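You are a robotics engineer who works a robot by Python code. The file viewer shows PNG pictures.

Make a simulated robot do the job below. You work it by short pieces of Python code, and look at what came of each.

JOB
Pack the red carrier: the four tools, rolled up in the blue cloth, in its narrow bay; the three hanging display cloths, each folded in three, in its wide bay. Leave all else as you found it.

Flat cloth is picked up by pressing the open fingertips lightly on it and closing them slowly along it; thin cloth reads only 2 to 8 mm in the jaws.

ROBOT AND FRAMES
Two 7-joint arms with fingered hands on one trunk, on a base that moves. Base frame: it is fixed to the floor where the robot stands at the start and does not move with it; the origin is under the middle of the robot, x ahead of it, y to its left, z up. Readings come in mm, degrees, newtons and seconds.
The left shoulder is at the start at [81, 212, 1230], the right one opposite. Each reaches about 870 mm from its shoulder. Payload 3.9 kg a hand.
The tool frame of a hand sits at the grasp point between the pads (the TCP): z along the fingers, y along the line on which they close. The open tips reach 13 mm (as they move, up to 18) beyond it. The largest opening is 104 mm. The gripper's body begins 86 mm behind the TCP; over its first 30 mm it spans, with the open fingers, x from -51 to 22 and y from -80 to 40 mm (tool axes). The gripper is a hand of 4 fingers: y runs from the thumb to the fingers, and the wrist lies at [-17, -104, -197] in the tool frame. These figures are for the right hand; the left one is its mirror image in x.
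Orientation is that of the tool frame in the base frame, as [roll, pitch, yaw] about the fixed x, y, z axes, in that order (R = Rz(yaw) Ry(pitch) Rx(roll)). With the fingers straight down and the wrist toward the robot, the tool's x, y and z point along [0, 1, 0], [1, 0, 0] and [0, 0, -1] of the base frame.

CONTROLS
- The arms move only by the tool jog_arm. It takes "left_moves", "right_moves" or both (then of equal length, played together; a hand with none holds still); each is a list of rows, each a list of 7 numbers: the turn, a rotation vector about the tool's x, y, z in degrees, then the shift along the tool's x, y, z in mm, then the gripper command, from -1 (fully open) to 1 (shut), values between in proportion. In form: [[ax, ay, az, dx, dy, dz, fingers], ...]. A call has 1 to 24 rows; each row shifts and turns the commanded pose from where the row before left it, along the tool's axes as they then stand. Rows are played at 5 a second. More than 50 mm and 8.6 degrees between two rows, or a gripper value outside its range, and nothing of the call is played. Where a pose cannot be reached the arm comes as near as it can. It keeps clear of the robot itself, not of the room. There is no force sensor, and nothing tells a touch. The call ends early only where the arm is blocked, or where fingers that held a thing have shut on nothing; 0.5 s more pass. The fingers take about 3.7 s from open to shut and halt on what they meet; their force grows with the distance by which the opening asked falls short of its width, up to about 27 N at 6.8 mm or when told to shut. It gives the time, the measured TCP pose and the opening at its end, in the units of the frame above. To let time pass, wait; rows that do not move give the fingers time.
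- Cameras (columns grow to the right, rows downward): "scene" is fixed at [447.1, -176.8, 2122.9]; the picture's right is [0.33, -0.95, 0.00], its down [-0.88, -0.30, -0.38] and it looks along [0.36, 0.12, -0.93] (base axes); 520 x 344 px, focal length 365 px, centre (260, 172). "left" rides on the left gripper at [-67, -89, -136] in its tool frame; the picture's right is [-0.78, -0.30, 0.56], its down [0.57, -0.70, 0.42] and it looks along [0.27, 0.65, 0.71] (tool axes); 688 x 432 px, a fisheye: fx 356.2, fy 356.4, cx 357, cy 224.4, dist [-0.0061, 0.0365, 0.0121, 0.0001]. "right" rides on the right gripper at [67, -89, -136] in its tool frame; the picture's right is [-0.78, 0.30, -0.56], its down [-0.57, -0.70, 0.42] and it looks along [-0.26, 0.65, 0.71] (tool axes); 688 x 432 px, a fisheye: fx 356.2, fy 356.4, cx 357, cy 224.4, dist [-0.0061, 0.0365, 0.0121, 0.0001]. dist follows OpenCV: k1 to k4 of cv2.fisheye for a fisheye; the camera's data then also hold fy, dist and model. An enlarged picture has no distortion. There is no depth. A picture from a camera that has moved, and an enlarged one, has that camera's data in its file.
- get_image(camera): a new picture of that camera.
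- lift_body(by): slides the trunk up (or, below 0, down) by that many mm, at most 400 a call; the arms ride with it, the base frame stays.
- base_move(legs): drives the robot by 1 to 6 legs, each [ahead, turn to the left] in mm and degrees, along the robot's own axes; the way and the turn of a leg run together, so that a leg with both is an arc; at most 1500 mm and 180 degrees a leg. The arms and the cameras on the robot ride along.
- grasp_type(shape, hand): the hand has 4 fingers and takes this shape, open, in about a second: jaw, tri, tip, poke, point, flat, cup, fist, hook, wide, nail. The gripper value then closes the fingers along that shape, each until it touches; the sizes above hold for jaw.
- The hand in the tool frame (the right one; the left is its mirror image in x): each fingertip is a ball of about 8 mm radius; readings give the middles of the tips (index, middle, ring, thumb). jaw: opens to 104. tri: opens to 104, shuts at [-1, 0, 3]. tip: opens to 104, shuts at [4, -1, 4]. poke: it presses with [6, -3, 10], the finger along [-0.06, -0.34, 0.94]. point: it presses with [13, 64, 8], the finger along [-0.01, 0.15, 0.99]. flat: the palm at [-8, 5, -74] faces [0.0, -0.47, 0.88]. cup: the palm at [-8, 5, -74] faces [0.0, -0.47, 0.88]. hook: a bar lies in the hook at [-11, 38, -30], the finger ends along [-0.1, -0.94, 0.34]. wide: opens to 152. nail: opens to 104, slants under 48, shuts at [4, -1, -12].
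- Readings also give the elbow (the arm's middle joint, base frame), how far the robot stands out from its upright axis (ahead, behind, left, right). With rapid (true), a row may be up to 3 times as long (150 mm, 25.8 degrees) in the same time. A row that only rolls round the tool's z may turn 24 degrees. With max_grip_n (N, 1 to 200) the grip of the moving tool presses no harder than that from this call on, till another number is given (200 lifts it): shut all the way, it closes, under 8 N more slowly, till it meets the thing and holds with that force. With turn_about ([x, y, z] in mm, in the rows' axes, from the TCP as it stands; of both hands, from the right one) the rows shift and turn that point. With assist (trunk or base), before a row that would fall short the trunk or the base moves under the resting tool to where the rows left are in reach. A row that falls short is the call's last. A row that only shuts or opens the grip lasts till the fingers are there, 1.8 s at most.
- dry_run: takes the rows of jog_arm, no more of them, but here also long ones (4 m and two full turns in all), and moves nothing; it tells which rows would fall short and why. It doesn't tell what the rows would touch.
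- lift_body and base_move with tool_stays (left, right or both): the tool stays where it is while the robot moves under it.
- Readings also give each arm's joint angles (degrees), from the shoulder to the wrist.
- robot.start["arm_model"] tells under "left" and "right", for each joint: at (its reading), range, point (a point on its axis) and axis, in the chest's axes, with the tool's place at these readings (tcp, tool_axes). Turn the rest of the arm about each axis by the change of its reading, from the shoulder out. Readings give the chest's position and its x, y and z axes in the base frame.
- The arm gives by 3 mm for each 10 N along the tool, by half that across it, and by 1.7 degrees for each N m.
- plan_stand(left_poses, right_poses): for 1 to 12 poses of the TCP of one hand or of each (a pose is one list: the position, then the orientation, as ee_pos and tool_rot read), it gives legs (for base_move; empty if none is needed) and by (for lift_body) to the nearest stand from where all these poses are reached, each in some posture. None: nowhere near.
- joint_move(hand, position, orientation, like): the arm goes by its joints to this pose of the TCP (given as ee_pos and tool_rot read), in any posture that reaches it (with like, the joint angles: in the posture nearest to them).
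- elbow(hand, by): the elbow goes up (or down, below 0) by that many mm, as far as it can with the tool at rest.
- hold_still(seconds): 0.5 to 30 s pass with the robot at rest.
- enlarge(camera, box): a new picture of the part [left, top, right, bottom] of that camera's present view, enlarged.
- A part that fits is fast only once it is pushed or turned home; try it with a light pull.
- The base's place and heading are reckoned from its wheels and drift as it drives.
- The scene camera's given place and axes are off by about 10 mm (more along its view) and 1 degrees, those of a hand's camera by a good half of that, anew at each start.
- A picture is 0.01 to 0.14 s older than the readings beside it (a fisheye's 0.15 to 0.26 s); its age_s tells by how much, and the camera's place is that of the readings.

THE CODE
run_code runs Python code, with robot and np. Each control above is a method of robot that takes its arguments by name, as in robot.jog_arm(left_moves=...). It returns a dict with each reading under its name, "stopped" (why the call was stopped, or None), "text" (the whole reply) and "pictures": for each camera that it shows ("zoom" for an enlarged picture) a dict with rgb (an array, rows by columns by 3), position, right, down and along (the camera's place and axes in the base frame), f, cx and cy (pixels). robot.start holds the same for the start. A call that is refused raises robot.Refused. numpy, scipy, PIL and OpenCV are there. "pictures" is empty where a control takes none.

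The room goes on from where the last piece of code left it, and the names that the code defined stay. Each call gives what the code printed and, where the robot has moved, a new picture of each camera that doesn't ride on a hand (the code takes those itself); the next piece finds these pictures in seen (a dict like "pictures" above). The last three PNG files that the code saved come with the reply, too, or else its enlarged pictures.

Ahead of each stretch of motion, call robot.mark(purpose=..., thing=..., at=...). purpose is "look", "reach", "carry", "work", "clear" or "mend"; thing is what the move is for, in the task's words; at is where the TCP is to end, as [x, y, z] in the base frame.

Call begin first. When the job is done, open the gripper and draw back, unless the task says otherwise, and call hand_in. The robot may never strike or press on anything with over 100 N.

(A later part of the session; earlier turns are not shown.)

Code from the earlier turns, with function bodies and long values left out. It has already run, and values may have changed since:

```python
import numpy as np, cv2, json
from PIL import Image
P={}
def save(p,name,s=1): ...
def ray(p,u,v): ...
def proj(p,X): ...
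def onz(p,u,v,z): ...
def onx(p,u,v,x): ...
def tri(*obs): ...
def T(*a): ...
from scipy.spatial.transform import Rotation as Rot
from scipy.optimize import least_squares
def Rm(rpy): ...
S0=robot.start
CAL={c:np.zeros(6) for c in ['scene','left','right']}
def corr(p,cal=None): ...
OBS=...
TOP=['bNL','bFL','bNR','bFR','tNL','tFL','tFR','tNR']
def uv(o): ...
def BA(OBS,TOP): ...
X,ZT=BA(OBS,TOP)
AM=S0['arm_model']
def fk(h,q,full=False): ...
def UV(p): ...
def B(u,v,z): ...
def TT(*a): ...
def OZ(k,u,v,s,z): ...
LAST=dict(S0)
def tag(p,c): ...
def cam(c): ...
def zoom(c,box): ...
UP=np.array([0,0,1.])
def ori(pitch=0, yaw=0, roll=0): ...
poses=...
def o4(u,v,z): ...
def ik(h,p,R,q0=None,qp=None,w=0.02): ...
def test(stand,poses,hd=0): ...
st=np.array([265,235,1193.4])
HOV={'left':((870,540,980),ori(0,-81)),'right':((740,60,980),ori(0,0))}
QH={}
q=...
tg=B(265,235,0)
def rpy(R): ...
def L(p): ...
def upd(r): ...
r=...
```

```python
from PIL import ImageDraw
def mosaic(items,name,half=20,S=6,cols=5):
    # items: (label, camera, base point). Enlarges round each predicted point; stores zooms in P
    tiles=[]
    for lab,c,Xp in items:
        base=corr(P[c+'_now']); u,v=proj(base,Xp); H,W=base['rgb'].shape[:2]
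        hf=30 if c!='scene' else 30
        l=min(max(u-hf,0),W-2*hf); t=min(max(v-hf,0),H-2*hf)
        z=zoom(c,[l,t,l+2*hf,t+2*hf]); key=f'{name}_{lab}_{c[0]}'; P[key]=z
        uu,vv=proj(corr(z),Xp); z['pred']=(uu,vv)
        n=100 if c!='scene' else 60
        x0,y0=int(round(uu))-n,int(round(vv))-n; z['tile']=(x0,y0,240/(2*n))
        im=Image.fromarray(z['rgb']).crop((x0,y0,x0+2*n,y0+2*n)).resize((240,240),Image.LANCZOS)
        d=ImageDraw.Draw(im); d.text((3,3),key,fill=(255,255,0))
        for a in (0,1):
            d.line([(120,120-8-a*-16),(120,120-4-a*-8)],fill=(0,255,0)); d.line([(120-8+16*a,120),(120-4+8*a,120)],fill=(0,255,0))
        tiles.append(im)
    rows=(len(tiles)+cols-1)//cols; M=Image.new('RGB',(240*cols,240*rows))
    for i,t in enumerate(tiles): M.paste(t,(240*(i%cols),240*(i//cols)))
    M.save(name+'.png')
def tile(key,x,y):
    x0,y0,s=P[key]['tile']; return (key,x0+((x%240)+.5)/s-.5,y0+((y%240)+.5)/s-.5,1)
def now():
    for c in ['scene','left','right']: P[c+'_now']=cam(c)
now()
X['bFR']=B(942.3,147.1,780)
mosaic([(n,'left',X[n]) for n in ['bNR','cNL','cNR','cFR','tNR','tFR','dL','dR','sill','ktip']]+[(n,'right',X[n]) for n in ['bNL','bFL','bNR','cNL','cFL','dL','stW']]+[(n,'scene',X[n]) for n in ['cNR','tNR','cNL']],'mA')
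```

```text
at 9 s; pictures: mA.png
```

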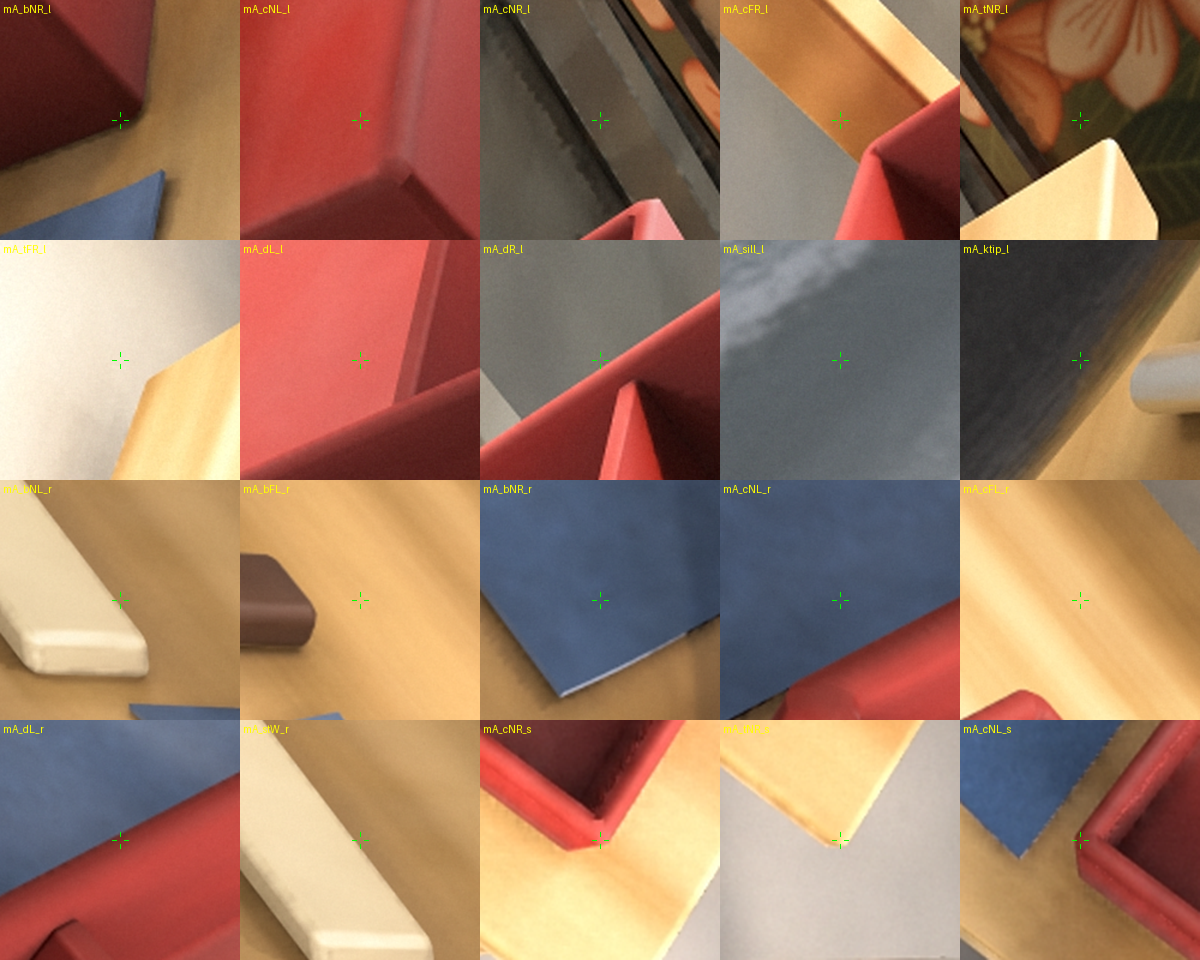

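```python
def add(n,key,x,y):
    x0,y0,s=P[key]['tile']; OBS.setdefault(n,[]).append((key,x0+(x+.5)/s-.5,y0+(y+.5)/s-.5,1))
add('bNR','mA_bNR_l',164,169); add('cNL','mA_cNL_l',407-240,179); add('cNR','mA_cNR_l',655-480,199); add('cFR','mA_cFR_l',869-720,146)
add('tNR','mA_tNR_l',1111-960,138); add('tFR','mA_tFR_l',147,379-240); add('dR','mA_dR_l',633-480,381-240); add('ktip','mA_ktip_l',1135-960,378-240)
add('bNL','mA_bNL_r',129,704-480); add('bFL','mA_bFL_r',340-240,713-480); add('bNR','mA_bNR_r',560-480,696-480); add('cFL','mA_cFL_r',1025-960,690-480)
add('dL','mA_dL_r',67,924-720); add('stW','mA_stW_r',368-240,938-720); add('cNL','mA_cNL_r',822-720,712-480)
def grp(p): return (p['cam'],)+(tuple(np.round(p['tcp']/5)) if 'tcp' in p else ())
for k in ['mA_bNR_l','l1']: print(grp(P[k]))
def BA(OBS,TOP,extra=None):
    names=list(OBS); keys=sorted({o[0] for n in names for o in OBS[n]})
    gs=sorted({grp(P[k]) for k in keys if P[k]['cam']!='scene'})
    X0=np.array([tri(*[(corr(P[o[0]]),*uv(o)) for o in OBS[n]])[0] for n in names])
    cams=['scene','left','right']; ng=len(gs)
    def f(x):
        cal={c:x[6*i:6*i+6] for i,c in enumerate(cams)}
        zt=x[18]; G=x[19:19+6*ng].reshape(-1,6); Xs=x[19+6*ng:].reshape(-1,3); Q={}
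        for k in keys:
            c=P[k]['cam']; cc=dict(cal)
            if c!='scene': cc[c]=cal[c]+G[gs.index(grp(P[k]))]
            Q[k]=corr(P[k],cc)
        r=[]
        for n,Xi in zip(names,Xs):
            for o in OBS[n]:
                q=Q[o[0]]; d=np.linalg.norm(Xi-q['position']); r+=list((proj(q,Xi)-uv(o))/q['f']/np.hypot(0.0007,0.8/d))
            if n in TOP: r.append((Xi[2]-zt-(2 if n[0]=='b' else 0))/1.5)
        r+=list(cal['scene']/[.6,.6,.6,7,7,12])+list(cal['left']/[.4,.4,.4,4,4,4])+list(cal['right']/[.4,.4,.4,4,4,4])+list((G/[.15,.15,.15,1.8,1.8,1.8]).ravel())
        return np.array(r)
    s=least_squares(f,np.r_[np.concatenate([CAL[c] for c in cams]),770,np.zeros(6*ng),X0.ravel()],loss='soft_l1',max_nfev=25)
    for i,c in enumerate(cams): CAL[c]=s.x[6*i:6*i+6]
    print('cost',s.cost,'zt',s.x[18],{c:CAL[c].round(2) for c in cams}); print(gs,s.x[19:19+6*ng].reshape(-1,6).round(2))
    return dict(zip(names,s.x[19+6*ng:].reshape(-1,3))),s.x[18]
X,ZT=BA(OBS,TOP)
ev=X['tNL']-X['tNR']+X['tFL']-X['tFR']; ev[2]=0; ev/=np.linalg.norm(ev); eu=np.array([ev[1],-ev[0],0]); RT=np.column_stack([eu,ev,UP])
print('ang',np.degrees(np.arctan2(eu[1],eu[0])))
for n in X: print(n,UV(X[n]).round(0), tri(*[(corr(P[o[0]]),*uv(o)) for o in OBS[n]])[1])
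```

```text
('left', np.float64(121.0), np.float64(61.0), np.float64(196.0))
('left', np.float64(115.0), np.float64(49.0), np.float64(307.0))
cost 52.36227717691545 zt 760.3075631419111 {'scene': array([ 0.05,  0.35, -0.2 ,  0.98, -3.17,  2.94]), 'left': array([ 0.15, -0.02, -0.38,  1.71,  0.65, -4.66]), 'right': array([-0.1 , -0.  ,  0.53, -1.83,  0.42,  2.78])}
[('left', np.float64(115.0), np.float64(49.0), np.float64(307.0)), ('left', np.float64(121.0), np.float64(61.0), np.float64(196.0)), ('right', np.float64(97.0), np.float64(-39.0), np.float64(294.0)), ('right', np.float64(105.0), np.float64(-33.0), np.float64(196.0))] [[-0.03 -0.06  0.06  0.72  0.1  -0.52]
 [ 0.05  0.05 -0.12 -0.35  0.03 -0.11]
 [ 0.2  -0.    0.18 -0.83 -0.6   3.14]
 [-0.3   0.   -0.08  0.42  0.7  -1.27]]
ang -17.995768045715185
bNL [653. 426. 762.] [1.2, 2.0, 5.0, 2.2]
bFL [954. 417. 762.] [0.6, 0.2, 7.8, 0.7, 1.7, 1.8, 3.7]
bNR [651. 155. 762.] [1.8, 3.6, 0.7, 4.0, 1.9, 5.0]
tNL [622. 646. 760.] [2.3, 1.8, 1.4]
tFL [1215.  644.  760.] [2.9, 2.8, 2.6]
tFR [1214. -244.  760.] [2.4, 4.5, 2.4, 4.6, 1.5, 4.2]
tNR [ 623. -245.  762.] [1.1, 3.6, 2.9]
ktip [1000.  572.  763.] [0.7, 0.8, 4.1, 3.3]
stR [666. 620. 771.] [2.5, 2.1, 1.8]
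stW [650. 431. 770.] [1.3, 1.9, 4.5, 2.2]
cFL [1003.  137.  812.] [2.5, 2.0, 5.8, 2.0, 4.8, 4.8]
cNL [660. 136. 811.] [1.1, 2.2, 6.1, 0.8, 3.7]
cFR [1002. -207.  814.] [1.6, 5.5, 2.2, 2.5]
cNR [ 660. -208.  815.] [1.6, 4.3, 2.7]
dL [778. 130. 811.] [3.3, 5.5, 0.6, 2.1]
dR [ 777. -201.  812.] [1.3, 4.4, 3.3]
purFR [ 999.  373. 1185.] [3.7, 3.9, 2.8, 2.4]
purBR [1028.  367. 1245.] [1.9, 4.0, 3.0]
blkFL [1009.  331. 1187.] [1.4, 3.0, 1.6]
blkFR [ 997.   98. 1197.] [1.8, 2.6, 2.9]
blkBR [1016.   95. 1239.] [1.2, 1.2]
teaFL [ 997.   37. 1181.] [1.8, 3.2, 3.5]
blkTR [1018.   86. 1428.] [2.1, 2.1]
teaTL [1019.   27. 1428.] [1.9, 1.9]
purTR [1020.  359. 1427.] [0.4, 0.4]
blkTL [1014.  320. 1430.] [0.6, 0.6]
whNR [753. 689. 801.] [0.8, 0.8]
whFR [1004.  689.  799.] [2.3, 2.7, 4.8]
pink [1059.  771.  825.] [3.6, 3.4, 4.0]
sill [1336.  273.  853.] [5.3, 10.2, 4.9]
at 9 s; pictures: none, as the robot has not moved
```

```python
tg=B(268,240,0); x0,y0,h0=LAST['robot x, y, heading']
a=np.degrees(np.arctan2(tg[1]-y0,tg[0]-x0)); d=np.hypot(tg[1]-y0,tg[0]-x0)
legs=[[0,float(a-h0)],[float(d),0],[0,float(-18.0-a)]]; print(legs)
robot.mark(purpose='reach',thing='the four tools',at=L(B(873,545,980)))
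r=upd(robot.base_move(legs=legs)); print(r['text'])
now()
for c in ['left','right']:
    P[c+'B']=P[c+'_now']; save(P[c+'B'],c+'.png',1.5)
```

```text
[[0, 23.54419435815937], [359.9532416664488, 0], [0, -41.64419435815937]]
t: 14.8
left_ee_pos: [995.8, 244.6, 979.7]
left_tool_rot: [180.0, 0.1, -8.8]
left_opening: 103.6
left_shape: jaw
left_fingertips: [[-11.8, 59.3, 2.8], [11.9, 60.3, 3.9], [35.0, 59.9, 0.0], [0.2, -60.3, 1.3]]
left_joint angles: [40.0, 47.0, -7.9, 81.6, 86.0, -99.5, -57.7]
left_elbow: [707.1, 445.1, 1072.0]
right_ee_pos: [774.5, -178.1, 980.5]
right_tool_rot: [179.9, 0.0, 71.8]
right_opening: 104.0
right_shape: jaw
right_fingertips: [[11.7, 59.3, 3.4], [-10.3, 59.8, 4.5], [-35.0, 60.4, -1.1], [0.3, -60.2, 1.1]]
right_joint angles: [22.1, 39.0, -26.1, 130.7, 23.0, -97.8, 48.1]
right_elbow: [403.0, -290.0, 991.0]
trunk travel left (down, up): [-646.0, 294.0]
robot x, y, heading: [322.8, 141.5, -17.7]
stands out: [660.0, 240.0, 480.0, 460.0]
chest position: [326.2, 140.5, 1193.3]
chest axes: [[0.9514, -0.3079, 0.0], [0.3079, 0.9514, -0.0006], [0.0002, 0.0006, 1.0]]
at 15 s; pictures: scene, left.png, right.png
```

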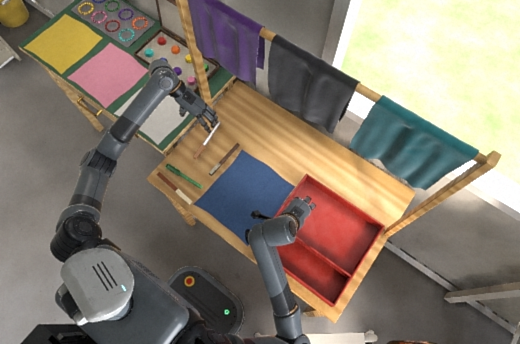

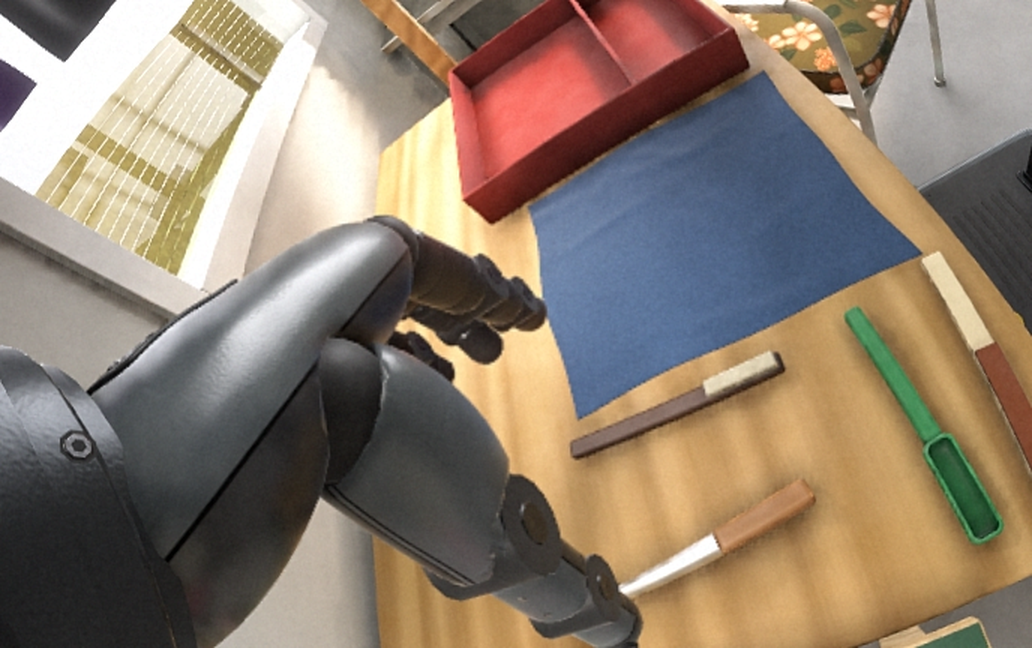

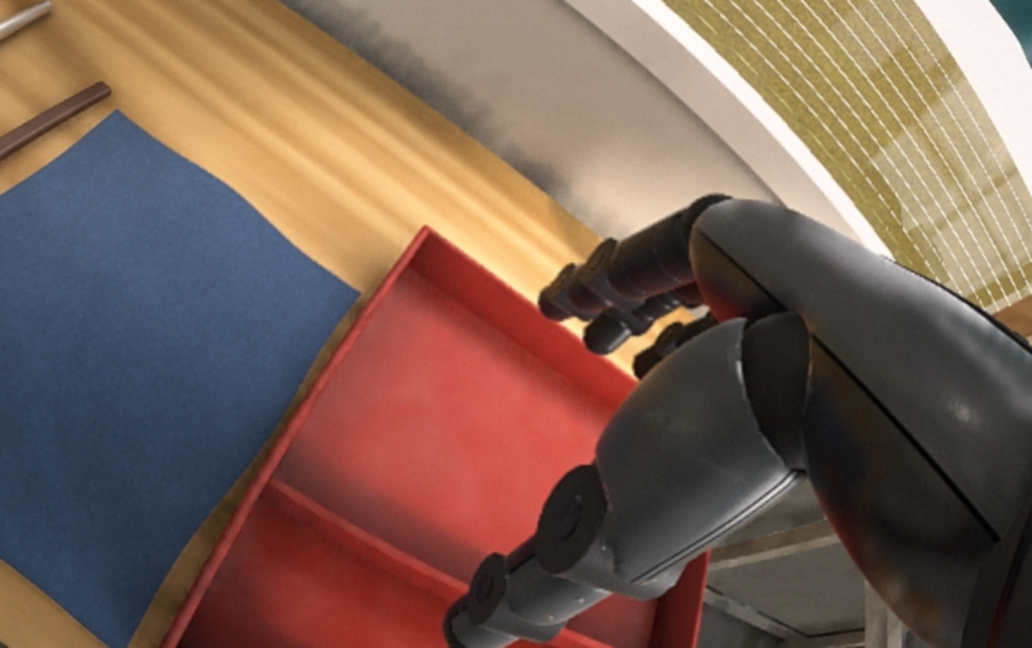

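```python
EP=1; DR={0:np.zeros(3),1:np.zeros(3)}; EC={0:np.zeros(3),1:np.array([325,141,0.])}
for k,p in P.items(): p['ep']=1 if (k.endswith('_now') or k in('leftB','rightB')) else 0
def tag(p,c):
    p['cam']=c; p['ep']=EP
    p['Rt']=np.eye(3) if c=='scene' else Rm(LAST[c+'_tool_rot'])
    if c!='scene': p['tcp']=np.array(LAST[c+'_ee_pos'],float)
    return p
def drift(ep,dr=None):
    d=(dr or DR)[ep]; R=Rot.from_euler('z',d[2],degrees=True).as_matrix(); c=EC[ep]
    return R,c-R@c+np.array([d[0],d[1],0])
def corr(p,cal=None,dr=None):
    x=(cal or CAL)[p['cam']]
    dR=Rot.from_rotvec(p['Rt']@np.radians(x[:3])).as_matrix()
    pos=p['position']+p['Rt']@x[3:]
    if p['cam']!='scene':
        R,t=drift(p['ep'],dr); pos=R@pos+t; dR=R@dR
    q=dict(p); q['position']=pos
    for a in ['right','down','along']: q[a]=dR@p[a]
    return q
def mosaic(items,name,cols=5,n=150):
    tiles=[]
    for lab,c,Xp in items:
        base=corr(P[c+'_now']); u,v=proj(base,Xp); H,W=base['rgb'].shape[:2]
        hf=35
        l=min(max(u-hf,0),W-2*hf); t=min(max(v-hf,0),H-2*hf)
        z=zoom(c,[l,t,l+2*hf,t+2*hf]); key=f'{name}_{lab}_{c[0]}'; P[key]=z
        uu,vv=proj(corr(z),Xp)
        m=n if c!='scene' else 60
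        x0,y0=int(round(uu))-m,int(round(vv))-m; z['tile']=(x0,y0,240/(2*m))
        im=Image.fromarray(z['rgb']).crop((x0,y0,x0+2*m,y0+2*m)).resize((240,240),Image.LANCZOS)
        d=ImageDraw.Draw(im); d.text((3,3),key,fill=(255,255,0))
        for a in (0,1):
            d.line([(120,120-8+a*16),(120,120-4+a*8)],fill=(0,255,0)); d.line([(120-8+16*a,120),(120-4+8*a,120)],fill=(0,255,0))
        tiles.append(im)
    rows=(len(tiles)+cols-1)//cols; M=Image.new('RGB',(240*cols,240*rows))
    for i,t in enumerate(tiles): M.paste(t,(240*(i%cols),240*(i//cols)))
    M.save(name+'.png')
def add(n,key,x,y):
    x0,y0,s=P[key]['tile']; OBS.setdefault(n,[]).append((key,x0+(x%240+.5)/s-.5,y0+(y%240+.5)/s-.5,1))
X['bFR']=onz(corr(P['l1']),*uv(('l1',886,255,2)),762)
mosaic([(n,'left',X[n]) for n in ['bNR','bNL','bFL','bFR','cNL','cFL','cFR','tFR','dL','stW']]+[(n,'right',X[n]) for n in ['bFL','bFR','cFL','dL','ktip']],'mB')
```

```text
at 15 s; pictures: mB.png
```

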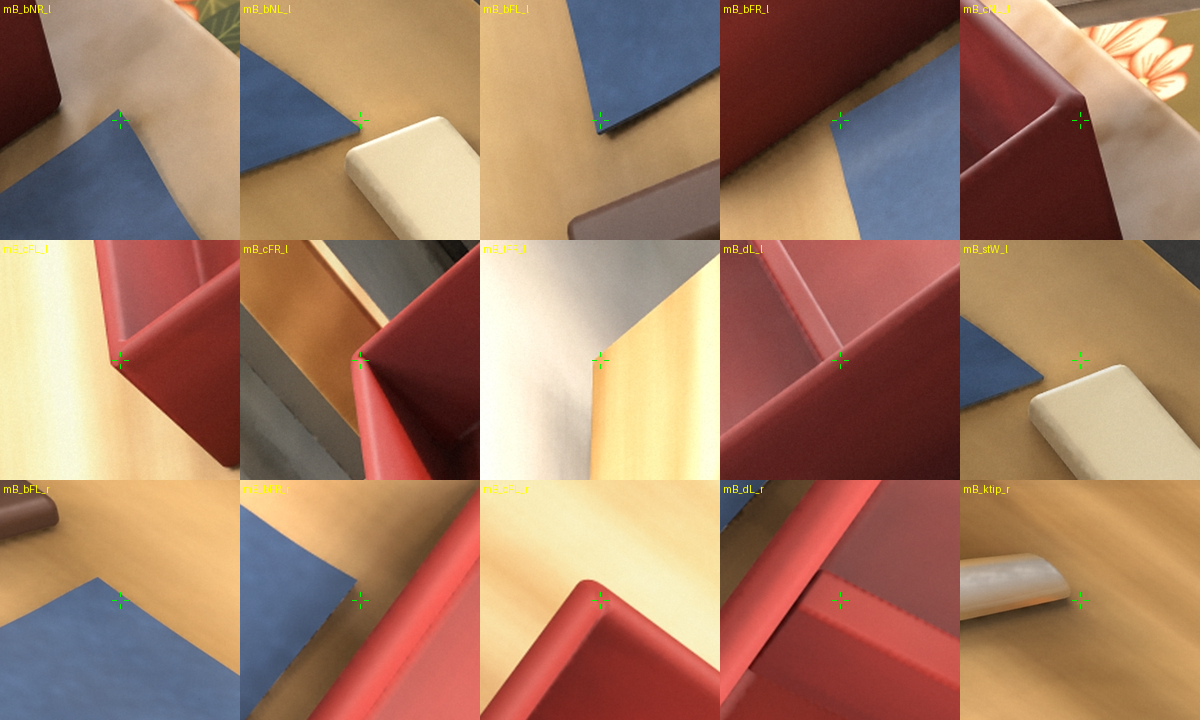

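```python
OBS['bFR']=[('l1',886,255,2),('l4',424,826,1.5)]; TOP.append('bFR'); OBS.pop('sill',None)
add('bNR','mB_bNR_l',118,109);add('bNL','mB_bNL_l',361,129);add('bFL','mB_bFL_l',598,133);add('bFR','mB_bFR_l',830,124);add('cNL','mB_cNL_l',1083,97)
add('cFL','mB_cFL_l',112,365);add('cFR','mB_cFR_l',353,353);add('tFR','mB_tFR_l',594,358);add('stW','mB_stW_l',1077,380)
add('bFL','mB_bFL_r',97,577);add('bFR','mB_bFR_r',358,579);add('cFL','mB_cFL_r',586,579);add('dL','mB_dL_r',810,588)
OBS['dL']=[o for o in OBS['dL'] if o[0] not in('l1',)]
OBS['purFR']=[o for o in OBS['purFR'] if o[0]!='s3']
OBS.pop('ktip')
def grp(p): return (p['cam'],)+(tuple(int(x) for x in np.round(p['tcp']/8)) if 'tcp' in p else ())
def BA(OBS,TOP,verbose=True):
    names=list(OBS); keys=sorted({o[0] for n in names for o in OBS[n]})
    gs=[];gi={}
    for k in keys:
        if P[k]['cam']=='scene': continue
        for j,(c,t,R) in enumerate(gs):
            if c==P[k]['cam'] and np.linalg.norm(t-P[k]['tcp'])<4 and np.abs(R-P[k]['Rt']).max()<.03: gi[k]=j;break
        else: gs.append((P[k]['cam'],P[k]['tcp'],P[k]['Rt'])); gi[k]=len(gs)-1
    cams=['scene','left','right']; ng=len(gs); eps=[e for e in sorted(DR) if e>0]; ne=len(eps)
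    # fixed raw rays
    O=[(i,o[0]) for i,n in enumerate(names) for o in OBS[n]]
    D=np.array([ray(P[o[0]],*uv(o))[1] for n in names for o in OBS[n]]); Pos=np.array([P[k]['position'] for _,k in O]); pi=np.array([i for i,_ in O])
    Rt=np.array([P[k]['Rt'] for _,k in O]); ci=np.array([cams.index(P[k]['cam']) for _,k in O]); gg=np.array([gi.get(k,ng) for _,k in O]); ee=np.array([0 if P[k]['cam']=='scene' else P[k]['ep'] for _,k in O])
    X0=np.array([tri(*[(corr(P[o[0]]),*uv(o)) for o in OBS[n]])[0] for n in names])
    ti=np.array([i for i,n in enumerate(names) if n in TOP]); to=np.array([2. if names[i][0]=='b' else 0 for i in ti])
    a=19+3*ne; b=a+6*ng
    def f(x,ret=False):
        C=x[:18].reshape(3,6); G=np.vstack([x[a:b].reshape(-1,6),np.zeros(6)]); Xs=x[b:].reshape(-1,3)
        dr={0:np.zeros(3)}; dr.update({e:x[19+3*j:22+3*j] for j,e in enumerate(eps)})
        c=C[ci]+G[gg]
        d=Rot.from_rotvec(np.einsum('nij,nj->ni',Rt,np.radians(c[:,:3]))).apply(D); o=Pos+np.einsum('nij,nj->ni',Rt,c[:,3:])
        for e in eps:
            R,t=drift(e,dr); m=ee==e; d[m]=d[m]@R.T; o[m]=o[m]@R.T+t
        w=Xs[pi]-o; dist=np.linalg.norm(w,axis=1,keepdims=True); er=np.cross(w,d)
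        if ret: return np.linalg.norm(er,axis=1)
        return np.r_[(er/np.hypot(0.0007*dist,0.7)).ravel(),(Xs[ti,2]-x[18]-to)/1.2,C[0]/[.6,.6,.6,7,7,12],(C[1:]/[.4,.4,.4,4,4,4]).ravel(),(G[:-1]/[.15,.15,.15,1.8,1.8,1.8]).ravel(),(x[19:a].reshape(-1,3)/[8,8,1]).ravel()]
    s=least_squares(f,np.r_[np.concatenate([CAL[c] for c in cams]),760,np.concatenate([DR[e] for e in eps]),np.zeros(6*ng),X0.ravel()],loss='soft_l1',x_scale='jac',max_nfev=200)
    for i,c in enumerate(cams): CAL[c]=s.x[6*i:6*i+6]
    for j,e in enumerate(eps): DR[e]=s.x[19+3*j:22+3*j]
    cov=np.linalg.inv(s.jac.T@s.jac)
    print('cost',round(s.cost,1),'zt',s.x[18].round(1),'+-',np.sqrt(cov[18,18]).round(1),{c:CAL[c].round(2) for c in cams},{e:DR[e].round(2) for e in eps})
    if verbose:
        for g,x in zip(gs,s.x[a:b].reshape(-1,6)): print(g[0],g[1],x.round(2))
        er=f(s.x,True); print('bad',[(names[i],k,round(e,1)) for (i,k),e in zip(O,er) if e>2])
    return dict(zip(names,s.x[b:].reshape(-1,3))),s.x[18]
X,ZT=BA(OBS,TOP)
ev=X['tNL']-X['tNR']+X['tFL']-X['tFR']; ev[2]=0; ev/=np.linalg.norm(ev); eu=np.array([ev[1],-ev[0],0]); RT=np.column_stack([eu,ev,UP])
print('ang',np.degrees(np.arctan2(eu[1],eu[0])))
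for n in X: print(n,UV(X[n]).round(0),end='; ')
P['l7']=zoom('left',[370,210,570,410]); P['l8']=zoom('left',[530,150,688,380]); save(P['l7'],'l7.png',1.5); save(P['l8'],'l8.png',1.5)
```

```text
cost 43.6 zt 760.4 +- 5.9 {'scene': array([ 0.08,  0.35, -0.21,  1.61, -2.32,  1.6 ]), 'left': array([ 0.28,  0.14, -0.42,  0.75,  2.27, -4.31]), 'right': array([-0.11, -0.03,  0.58, -0.83,  1.23,  5.06])} {1: array([-2.28, -2.28,  0.03])}
left [ 573.9  245.9 1537.4] [-0.09 -0.11  0.06  0.68  0.13 -0.87]
right [ 525.3 -165.3  979.5] [-0.34  0.   -0.09  1.28  0.86 -2.18]
left [605.2 305.1 979.3] [ 0.02  0.03 -0.11 -0.09  0.87 -0.58]
left [995.8 244.6 979.7] [ 0.11  0.09 -0.   -0.4  -0.54  0.81]
right [ 774.5 -178.1  980.5] [ 0.01 -0.04  0.03 -0.61  0.41  0.85]
right [ 485.5 -192.8 1470.9] [ 0.18  0.04  0.13 -0.67 -1.11  1.75]
bad [('cNL', 'mA_cNL_r', np.float64(2.5)), ('dL', 's2', np.float64(2.4)), ('purBR', 's3', np.float64(2.0)), ('whFR', 's3', np.float64(3.0)), ('whFR', 'l3', np.float64(2.3)), ('pink', 's3', np.float64(2.2))]
ang -18.012492427401355
bNL [653. 427. 762.]; bFL [953. 419. 762.]; bNR [650. 156. 763.]; tNL [622. 647. 760.]; tFL [1214.  645.  760.]; tFR [1213. -242.  760.]; tNR [ 623. -243.  761.]; stR [667. 622. 771.]; stW [651. 433. 768.]; cFL [1003.  138.  812.]; cNL [659. 138. 814.]; cFR [1001. -205.  815.]; cNR [ 660. -206.  815.]; dL [776. 131. 812.]; dR [ 776. -199.  812.]; purFR [ 998.  373. 1186.]; purBR [1027.  368. 1245.]; blkFL [1008.  332. 1188.]; blkFR [ 996.   99. 1197.]; blkBR [1016.   97. 1239.]; teaFL [ 996.   39. 1182.]; blkTR [1017.   87. 1427.]; teaTL [1019.   29. 1428.]; purTR [1019.  359. 1427.]; blkTL [1013.  320. 1430.]; whNR [753. 690. 801.]; whFR [1003.  690.  800.]; pink [1059.  772.  823.]; bFR [950. 149. 762.];
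at 15 s; pictures: l7.png, l8.png
```

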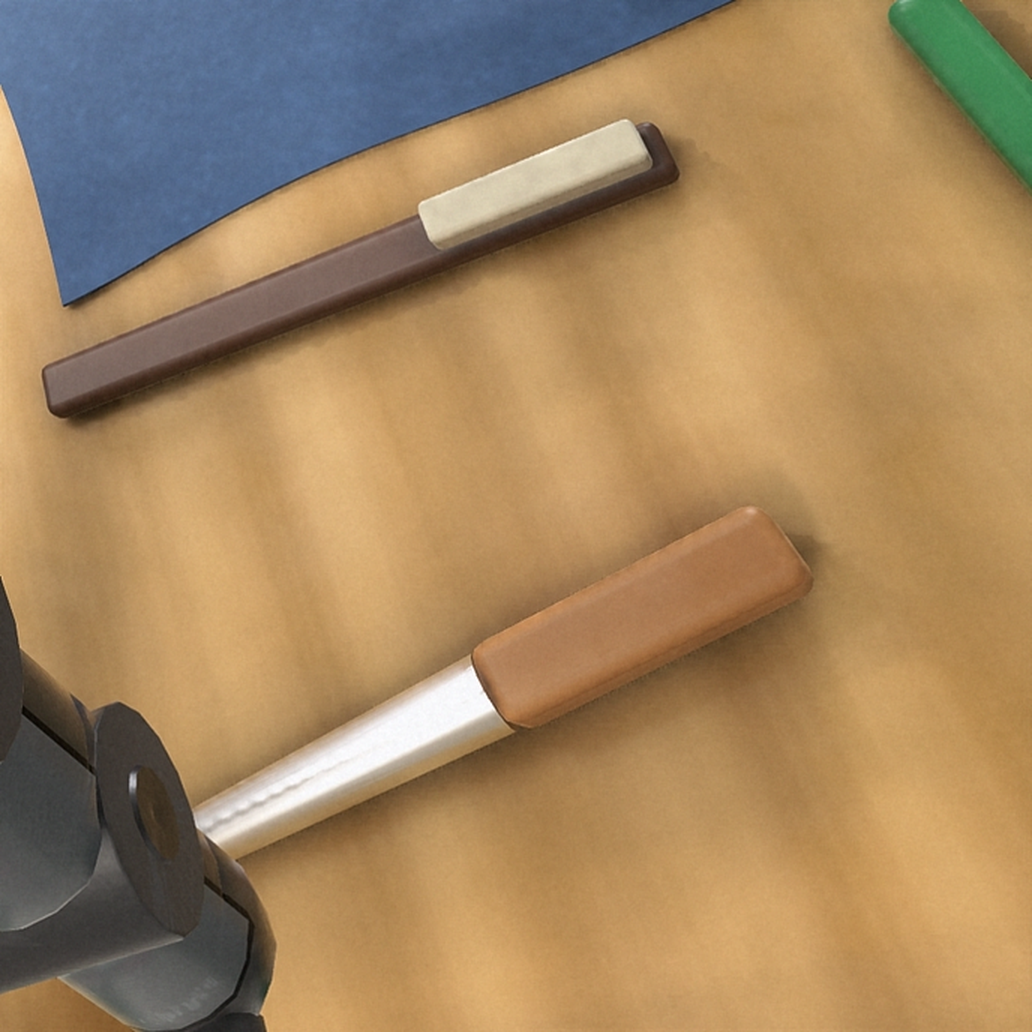

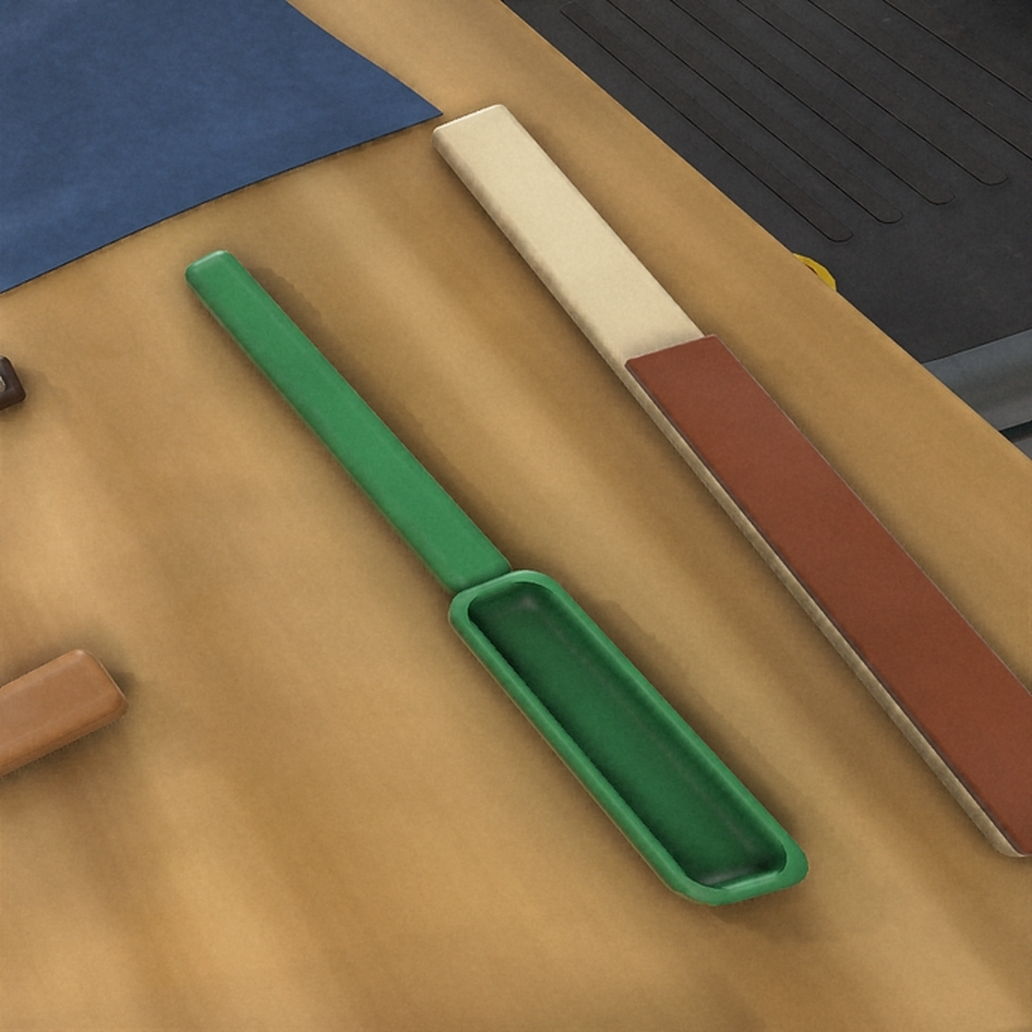

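```python
print('mandrel', TT(('l6',296,620,1.5),('r5',690,413,1.5),('l7',487,690,1.5)),TT(('l6',382,838,1.5),('r5',574,461,1.5),('l7',778,540,1.5)),TT(('l6',155,252,1.5),('r5',877,353,1.5),('s1',605,67,2)))
for z in (769,):
  print(' cone edges',OZ('l7',470,657,1.5,z),OZ('l7',513,729,1.5,z),OZ('l7',330,730,1.5,z),OZ('l7',362,800,1.5,z),OZ('l7',197,803,1.5,z-2),OZ('l7',237,858,1.5,z-2))
print('brush', TT(('l6',645,196,1.5),('r5',968,533,1.5),('l7',47,385,1.5)),TT(('l6',735,586,1.5),('r5',775,582,1.5),('l7',426,223,1.5)),TT(('l6',790,785,1.5),('r5',675,611,1.5),('l7',638,139,1.5)))
print(' edges',OZ('l7',300,262,1.5,769),OZ('l7',318,301,1.5,769),OZ('l7',325,317,1.5,760),OZ('l7',650,122,1.5,769),OZ('l7',675,168,1.5,769),OZ('l7',43,368,1.5,769),OZ('l7',50,405,1.5,769))
print('stick', TT(('l5',558,568,1.5),('r5',312,614,1.5),('l8',625,361,1.5)),TT(('l5',567,633,1.5),('r5',271,625,1.5),('l8',715,335,1.5)),TT(('l5',893,531,1.5),('r5',416,756,1.5),('l8',434,132,1.5)),TT(('l5',905,598,1.5),('r5',376,766,1.5),('l8',501,105,1.5)),TT(('l5',149,619,1.5),('r5',168,424,1.5)),TT(('l5',156,681,1.5),('r5',122,433,1.5)))
print('scoop', TT(('l5',772,290,1.5),('r5',548,680,1.5),('l8',210,263,1.5)),TT(('l5',376,410,1.5),('r5',381,518,1.5),('l8',482,579,1.5)),TT(('l5',134,480,1.5),('r5',273,409,1.5),('l8',760,890,1.5)))
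print(' edges',OZ('l8',380,505,1.5,767),OZ('l8',432,474,1.5,770),OZ('l8',560,750,1.5,769),OZ('l8',665,705,1.5,771))
# table frame <-> told frame
def W2T(p):   # table (u,v,z) -> told base position
    R,t=drift(EP); return R.T@(RT@np.array(p,float)-t)
def R2T(Rr): return drift(EP)[0].T@RT@Rr
def pose(h):
    R,t=drift(EP); return RT.T@(R@np.array(LAST[h+'_ee_pos'])+t), RT.T@R@Rm(LAST[h+'_tool_rot'])
def ang(Rr):
    R0=np.array([[0,1,0],[1,0,0],[0,0,-1.]]).T; y,r,p=Rot.from_matrix(Rr@R0.T).as_euler('ZXY',degrees=True); return np.array([-p,y,r]).round(1)
def show(*hs):
    for h in hs or ('left','right'):
        p,R=pose(h); print(h,'uvz',p.round(1),'pitch,yaw,roll',ang(R),'open',LAST[h+'_opening'],'tips',LAST[h+'_fingertips'],'q',np.round(LAST[h+'_joint angles']),'t',LAST['t'])
from scipy.spatial.transform import Slerp
from scipy.interpolate import PchipInterpolator
GR={'left':-1.,'right':-1.}
def G(op,full=104.): return float(np.clip(1-2*op/full,-1,1))
def plan(h,wps,start=None):
    # wps: (pos,R,grip,n rows[,ease]); straight pieces. gives list of poses
    p,R=start or pose(h); g=GR[h]; out=[]
    for w in wps:
        p1=p if w[0] is None else np.array(w[0],float); R1=R if w[1] is None else w[1]; g1=g if w[2] is None else w[2]; n=w[3]
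        rv=Rot.from_matrix(R.T@R1).as_rotvec()
        for i in range(1,n+1):
            s=i/n
            out.append((p+(p1-p)*s,R@Rot.from_rotvec(rv*s).as_matrix(),g+(g1-g)*s if len(w)>4 and w[4] else g1))
        p,R,g=p1,R1,g1
    return out
def spline(h,wps,start=None):
    # wps: (pos,R,grip,n rows): one flowing curve through the points
    p,R=start or pose(h); ts=[0];ps=[p];Rs=[R];gs=[]
    g=GR[h]
    for w in wps:
        ts.append(ts[-1]+w[3]); ps.append(ps[-1] if w[0] is None else np.array(w[0],float)); Rs.append(Rs[-1] if w[1] is None else w[1]); g=g if w[2] is None else w[2]; gs+=[g]*w[3]
    f=PchipInterpolator(ts,np.array(ps)); sl=Slerp(ts,Rot.from_matrix(np.array(Rs)))
    return [(f(i),sl(i).as_matrix(),gs[i-1]) for i in range(1,ts[-1]+1)]
def torows(h,seq,start=None):
    p,R=start or pose(h); rows=[]
    for p1,R1,g in seq:
        rows.append([float(x) for x in np.r_[np.degrees(Rot.from_matrix(R.T@R1).as_rotvec()),R.T@(p1-p),g]]); p,R=p1,R1
    return rows
CMD={}
def go(left=None,right=None,dry=False,usecmd=False,**kw):
    S={h:s for h,s in(('left',left),('right',right)) if s}
    n=max(len(s) for s in S.values())
    S={h:s+[s[-1]]*(n-len(s)) for h,s in S.items()}
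    rows={h:torows(h,s,CMD[h] if usecmd else None) for h,s in S.items()}
    for h in rows:
        a=np.array(rows[h]); mt,mr=np.linalg.norm(a[:,3:6],axis=1).max(),np.linalg.norm(a[:,:3],axis=1).max()
        if dry: print(h,n,'rows; max step',mt.round(1),mr.round(1))
        else: assert mt<=50 and mr<=8.6,(h,mt,mr)
    if dry:
        if n>24:
            idx=np.unique(np.round(np.linspace(0,n-1,24)).astype(int)); rows={h:torows(h,[s[i] for i in idx]) for h,s in S.items()}
        r=robot.dry_run(**{h+'_moves':x for h,x in rows.items()}); print(r['text']); return r
    for i in range(0,n,24):
        r=upd(robot.jog_arm(**{h+'_moves':x[i:i+24] for h,x in rows.items()},**kw))
        for h,s in S.items():
            e=s[min(i+23,n-1)]; GR[h]=e[2]; CMD[h]=(e[0],e[1])
        if r.get('stopped'): print(r['text']); break
    for h in S: print(h,'off',(pose(h)[0]-CMD[h][0]).round(1),end=' '); show(h)
    return r
def mark(purpose,thing,p): robot.mark(purpose=purpose,thing=thing,at=L(W2T(p)))
show()
```

```text
mandrel (array([867.6, 553.8, 786.2]), [4.5, 3.7, 0.9]) (array([802.4, 544.2, 786.6]), [3.4, 2.2, 1.5]) (array([995.9, 572. , 770.9]), [3.5, 3.4, 0.9])
 cone edges [873.4 543.7 769. ] [870.  559.9 769. ] [909.8 549.6 769. ] [907.4 565.1 769. ] [947.6 555.9 767. ] [941.1 569.2 767. ]
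brush (array([958.5, 444.5, 774.5]), [3.1, 3.1, 0.2]) (array([842.1, 449.6, 783. ]), [3.6, 2.8, 0.8]) (array([789.8, 451.4, 783.2]), [4.3, 3.4, 1.1])
 edges [879.5 438.7 769. ] [878.5 451.  769. ] [880.4 451.9 760. ] [786.6 442.2 769. ] [786.8 455.6 769. ] [961.2 436.6 769. ] [961.6 448.  769. ]
stick (array([665.5, 512.1, 774.9]), [3.6, 2.2, 2.4]) (array([649.3, 513.3, 774.6]), [3.8, 2.4, 2.1]) (array([658.9, 433.7, 770.3]), [3.4, 2.3, 1.8]) (array([643.2, 435.2, 771. ]), [4.1, 2.6, 2.3]) (array([672.2, 619.2, 779.2]), [2.7, 2.7]) (array([656. , 621. , 777.4]), [2.6, 2.6])
scoop (array([723.7, 444.6, 774.3]), [3.9, 2.7, 1.7]) (array([716.7, 548.3, 775.1]), [4.0, 2.4, 2.9]) (array([712.3, 616.6, 776.1]), [3.8, 2.6, 2.0])
 edges [725.7 521.5 767. ] [712.8 519.3 770. ] [726.1 583.5 769. ] [705.2 580.4 771. ]
left uvz [869.7 538.  979.7] pitch,yaw,roll [  0.  -80.8  -0.1] open 103.6 tips [[-11.8, 59.3, 2.8], [11.9, 60.3, 3.9], [35.0, 59.9, 0.0], [0.2, -60.3, 1.3]] q [  40.   47.   -8.   82.   86. -100.  -58.] t 14.8
right uvz [790.2  67.5 980.5] pitch,yaw,roll [ 0.1 -0.2  0. ] open 104.0 tips [[11.7, 59.3, 3.4], [-10.3, 59.8, 4.5], [-35.0, 60.4, -1.1], [0.3, -60.2, 1.1]] q [ 22.  39. -26. 131.  23. -98.  48.] t 14.8
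at 15 s; pictures: none, as the robot has not moved
```

```python
mark('reach','ring mandrel (tool)',(885,554,778))
go(left=spline('left',[((884,553,850),ori(0,-81.6),G(42),5),((885,554,822),None,None,3)]))
now(); P['leftC']=P['left_now']; save(P['leftC'],'left.png',1.5)
mosaic([(n,'left',X[n]) for n in ['bNR','bNL','bFL','bFR','cNL','cFL','stW']],'mC',n=200)
```

```text
left off [-0.4 -0.3  0.3] left uvz [884.6 553.7 822.3] pitch,yaw,roll [ -0.2 -81.7   0. ] open 40.7 tips [[-8.7, 29.1, 3.5], [11.1, 28.5, 3.8], [32.3, 28.7, 0.1], [0.2, -29.4, 2.9]] q [ 38.  39. -14.  62.  80. -88. -77.] t 16.8
at 17 s; pictures: scene, left.png, mC.png
```

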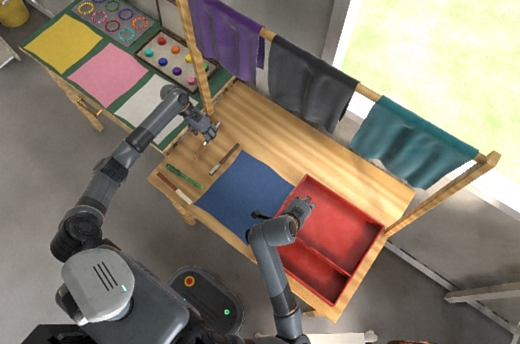

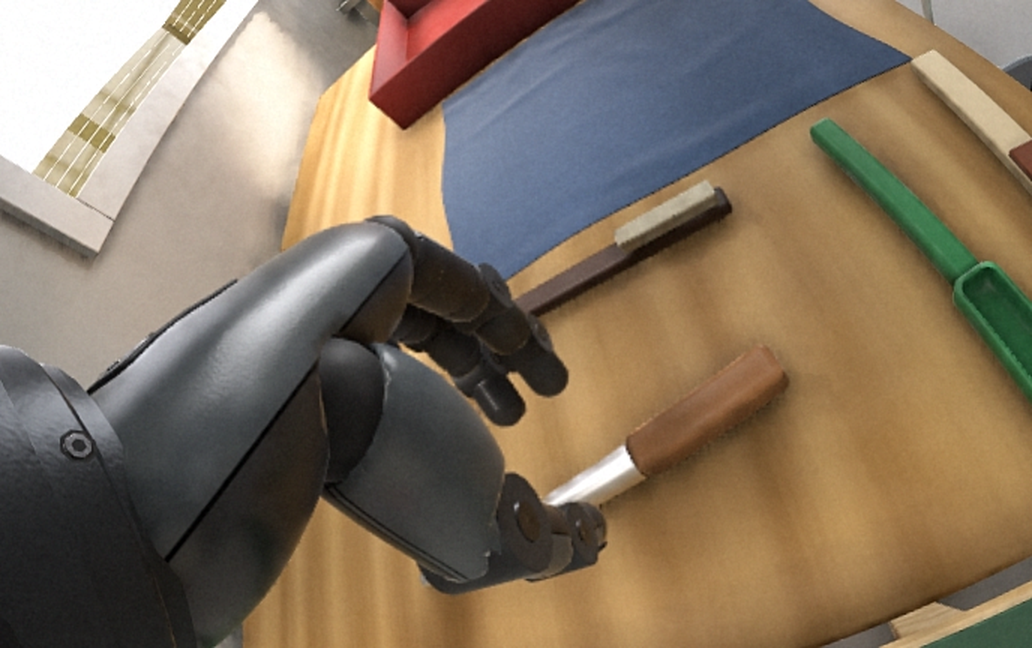

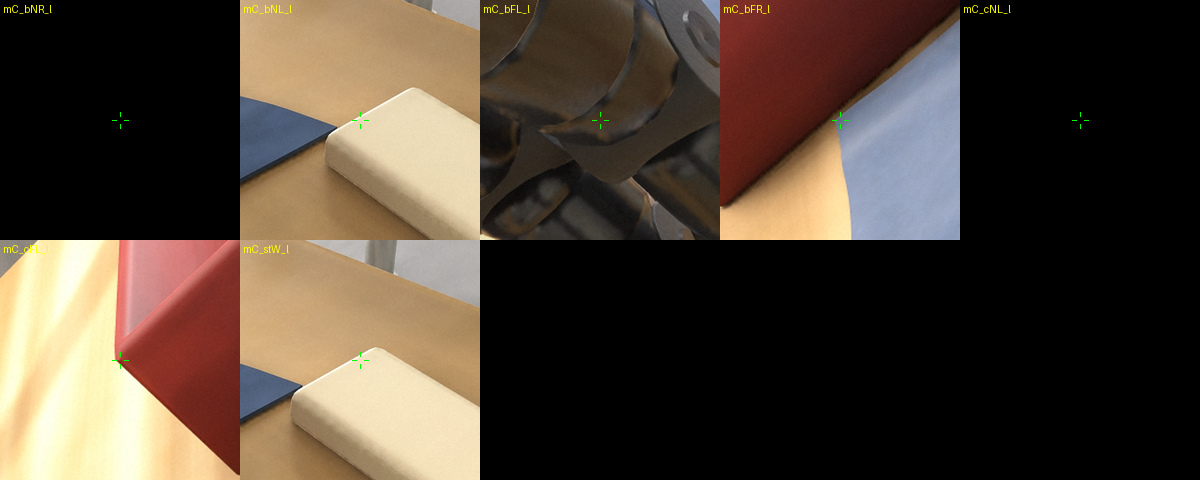

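```python
add('bNL','mC_bNL_l',339,128); add('bFR','mC_bFR_l',837,117); add('cFL','mC_cFL_l',115,358); add('stW','mC_stW_l',338,368)
X,ZT=BA(OBS,TOP)
def tipsW(h):
    p,R=pose(h); return [RT@(p+R@np.array(t)) for t in LAST[h+'_fingertips']]
def overlay(p,pts,name,s=1.5,rad=None):
    q=corr(p); im=Image.fromarray(p['rgb']); im=im.resize((int(im.width*s),int(im.height*s)),Image.LANCZOS); d=ImageDraw.Draw(im)
    for i,x in enumerate(pts):
        u,v=(proj(q,x)+.5)*s-.5; r=(rad[i] if rad else 1)*q['f']*s/np.linalg.norm(x-q['position'])
        d.ellipse([u-r,v-r,u+r,v+r],outline=(0,255,0))
    im.save(name)
P['l9']=zoom('left',[290,190,550,410])
overlay(P['l9'],tipsW('left'),'l9.png',rad=[8]*4)
```

```text
cost 45.2 zt 759.8 +- 5.7 {'scene': array([ 0.05,  0.36, -0.24,  1.39, -2.51,  1.93]), 'left': array([ 0.31,  0.1 , -0.4 ,  0.52,  2.16, -4.31]), 'right': array([-0.11, -0.07,  0.62, -1.37,  1.03,  5.28])} {1: array([-2.43, -2.32,  0.06])}
left [ 573.9  245.9 1537.4] [-0.1  -0.1   0.06  0.67  0.23 -0.76]
right [ 525.3 -165.3  979.5] [-0.34 -0.01 -0.11  1.31  0.74 -2.01]
left [605.2 305.1 979.3] [ 0.    0.05 -0.11 -0.01  1.07 -0.62]
left [995.8 244.6 979.7] [0.07 0.14 0.02 0.14 0.42 1.29]
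right [ 774.5 -178.1  980.5] [ 0.   -0.05  0.04 -0.92  0.57  0.89]
left [1014.8  255.   822.3] [ 0.06 -0.05 -0.03 -0.71 -1.55 -0.36]
right [ 485.5 -192.8 1470.9] [ 0.19  0.05  0.12 -0.52 -1.25  1.58]
bad [('cNL', 'mA_cNL_r', np.float64(2.5)), ('dL', 's2', np.float64(2.4)), ('purBR', 's3', np.float64(2.0)), ('whFR', 's3', np.float64(3.0)), ('whFR', 'l3', np.float64(2.3)), ('pink', 's3', np.float64(2.2))]
at 17 s; pictures: l9.png
```

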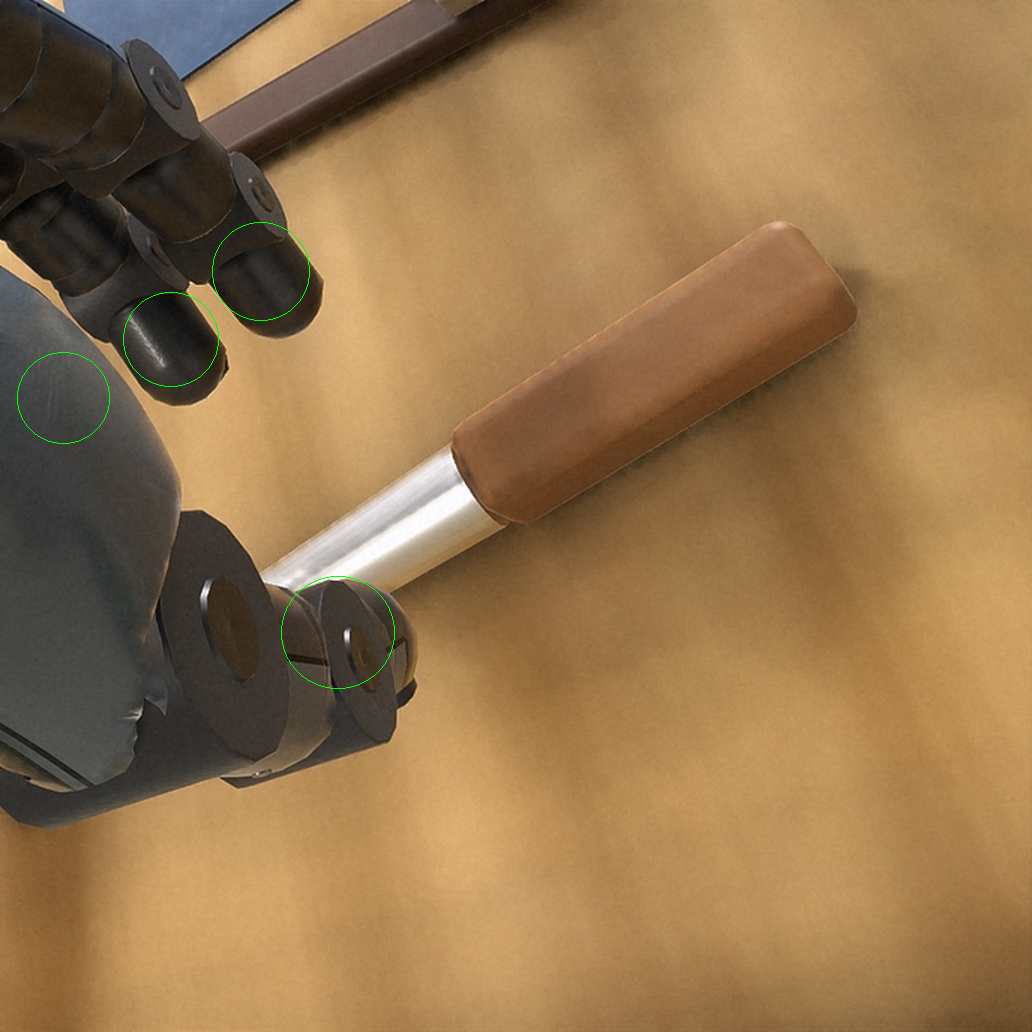

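```python
P['r9']=zoom('right',[330,140,470,280]); overlay(P['r9'],tipsW('right'),'r9.png',rad=[8]*4)
P['r10']=zoom('right',[280,340,400,432]); overlay(P['r10'],tipsW('right'),'r10.png',s=1,rad=[8]*4)
P['l10']=zoom('left',[300,200,400,300]); overlay(P['l10'],tipsW('left'),'l10.png',rad=[8]*4)
```

```text
at 17 s; pictures: r9.png, r10.png, l10.png
```

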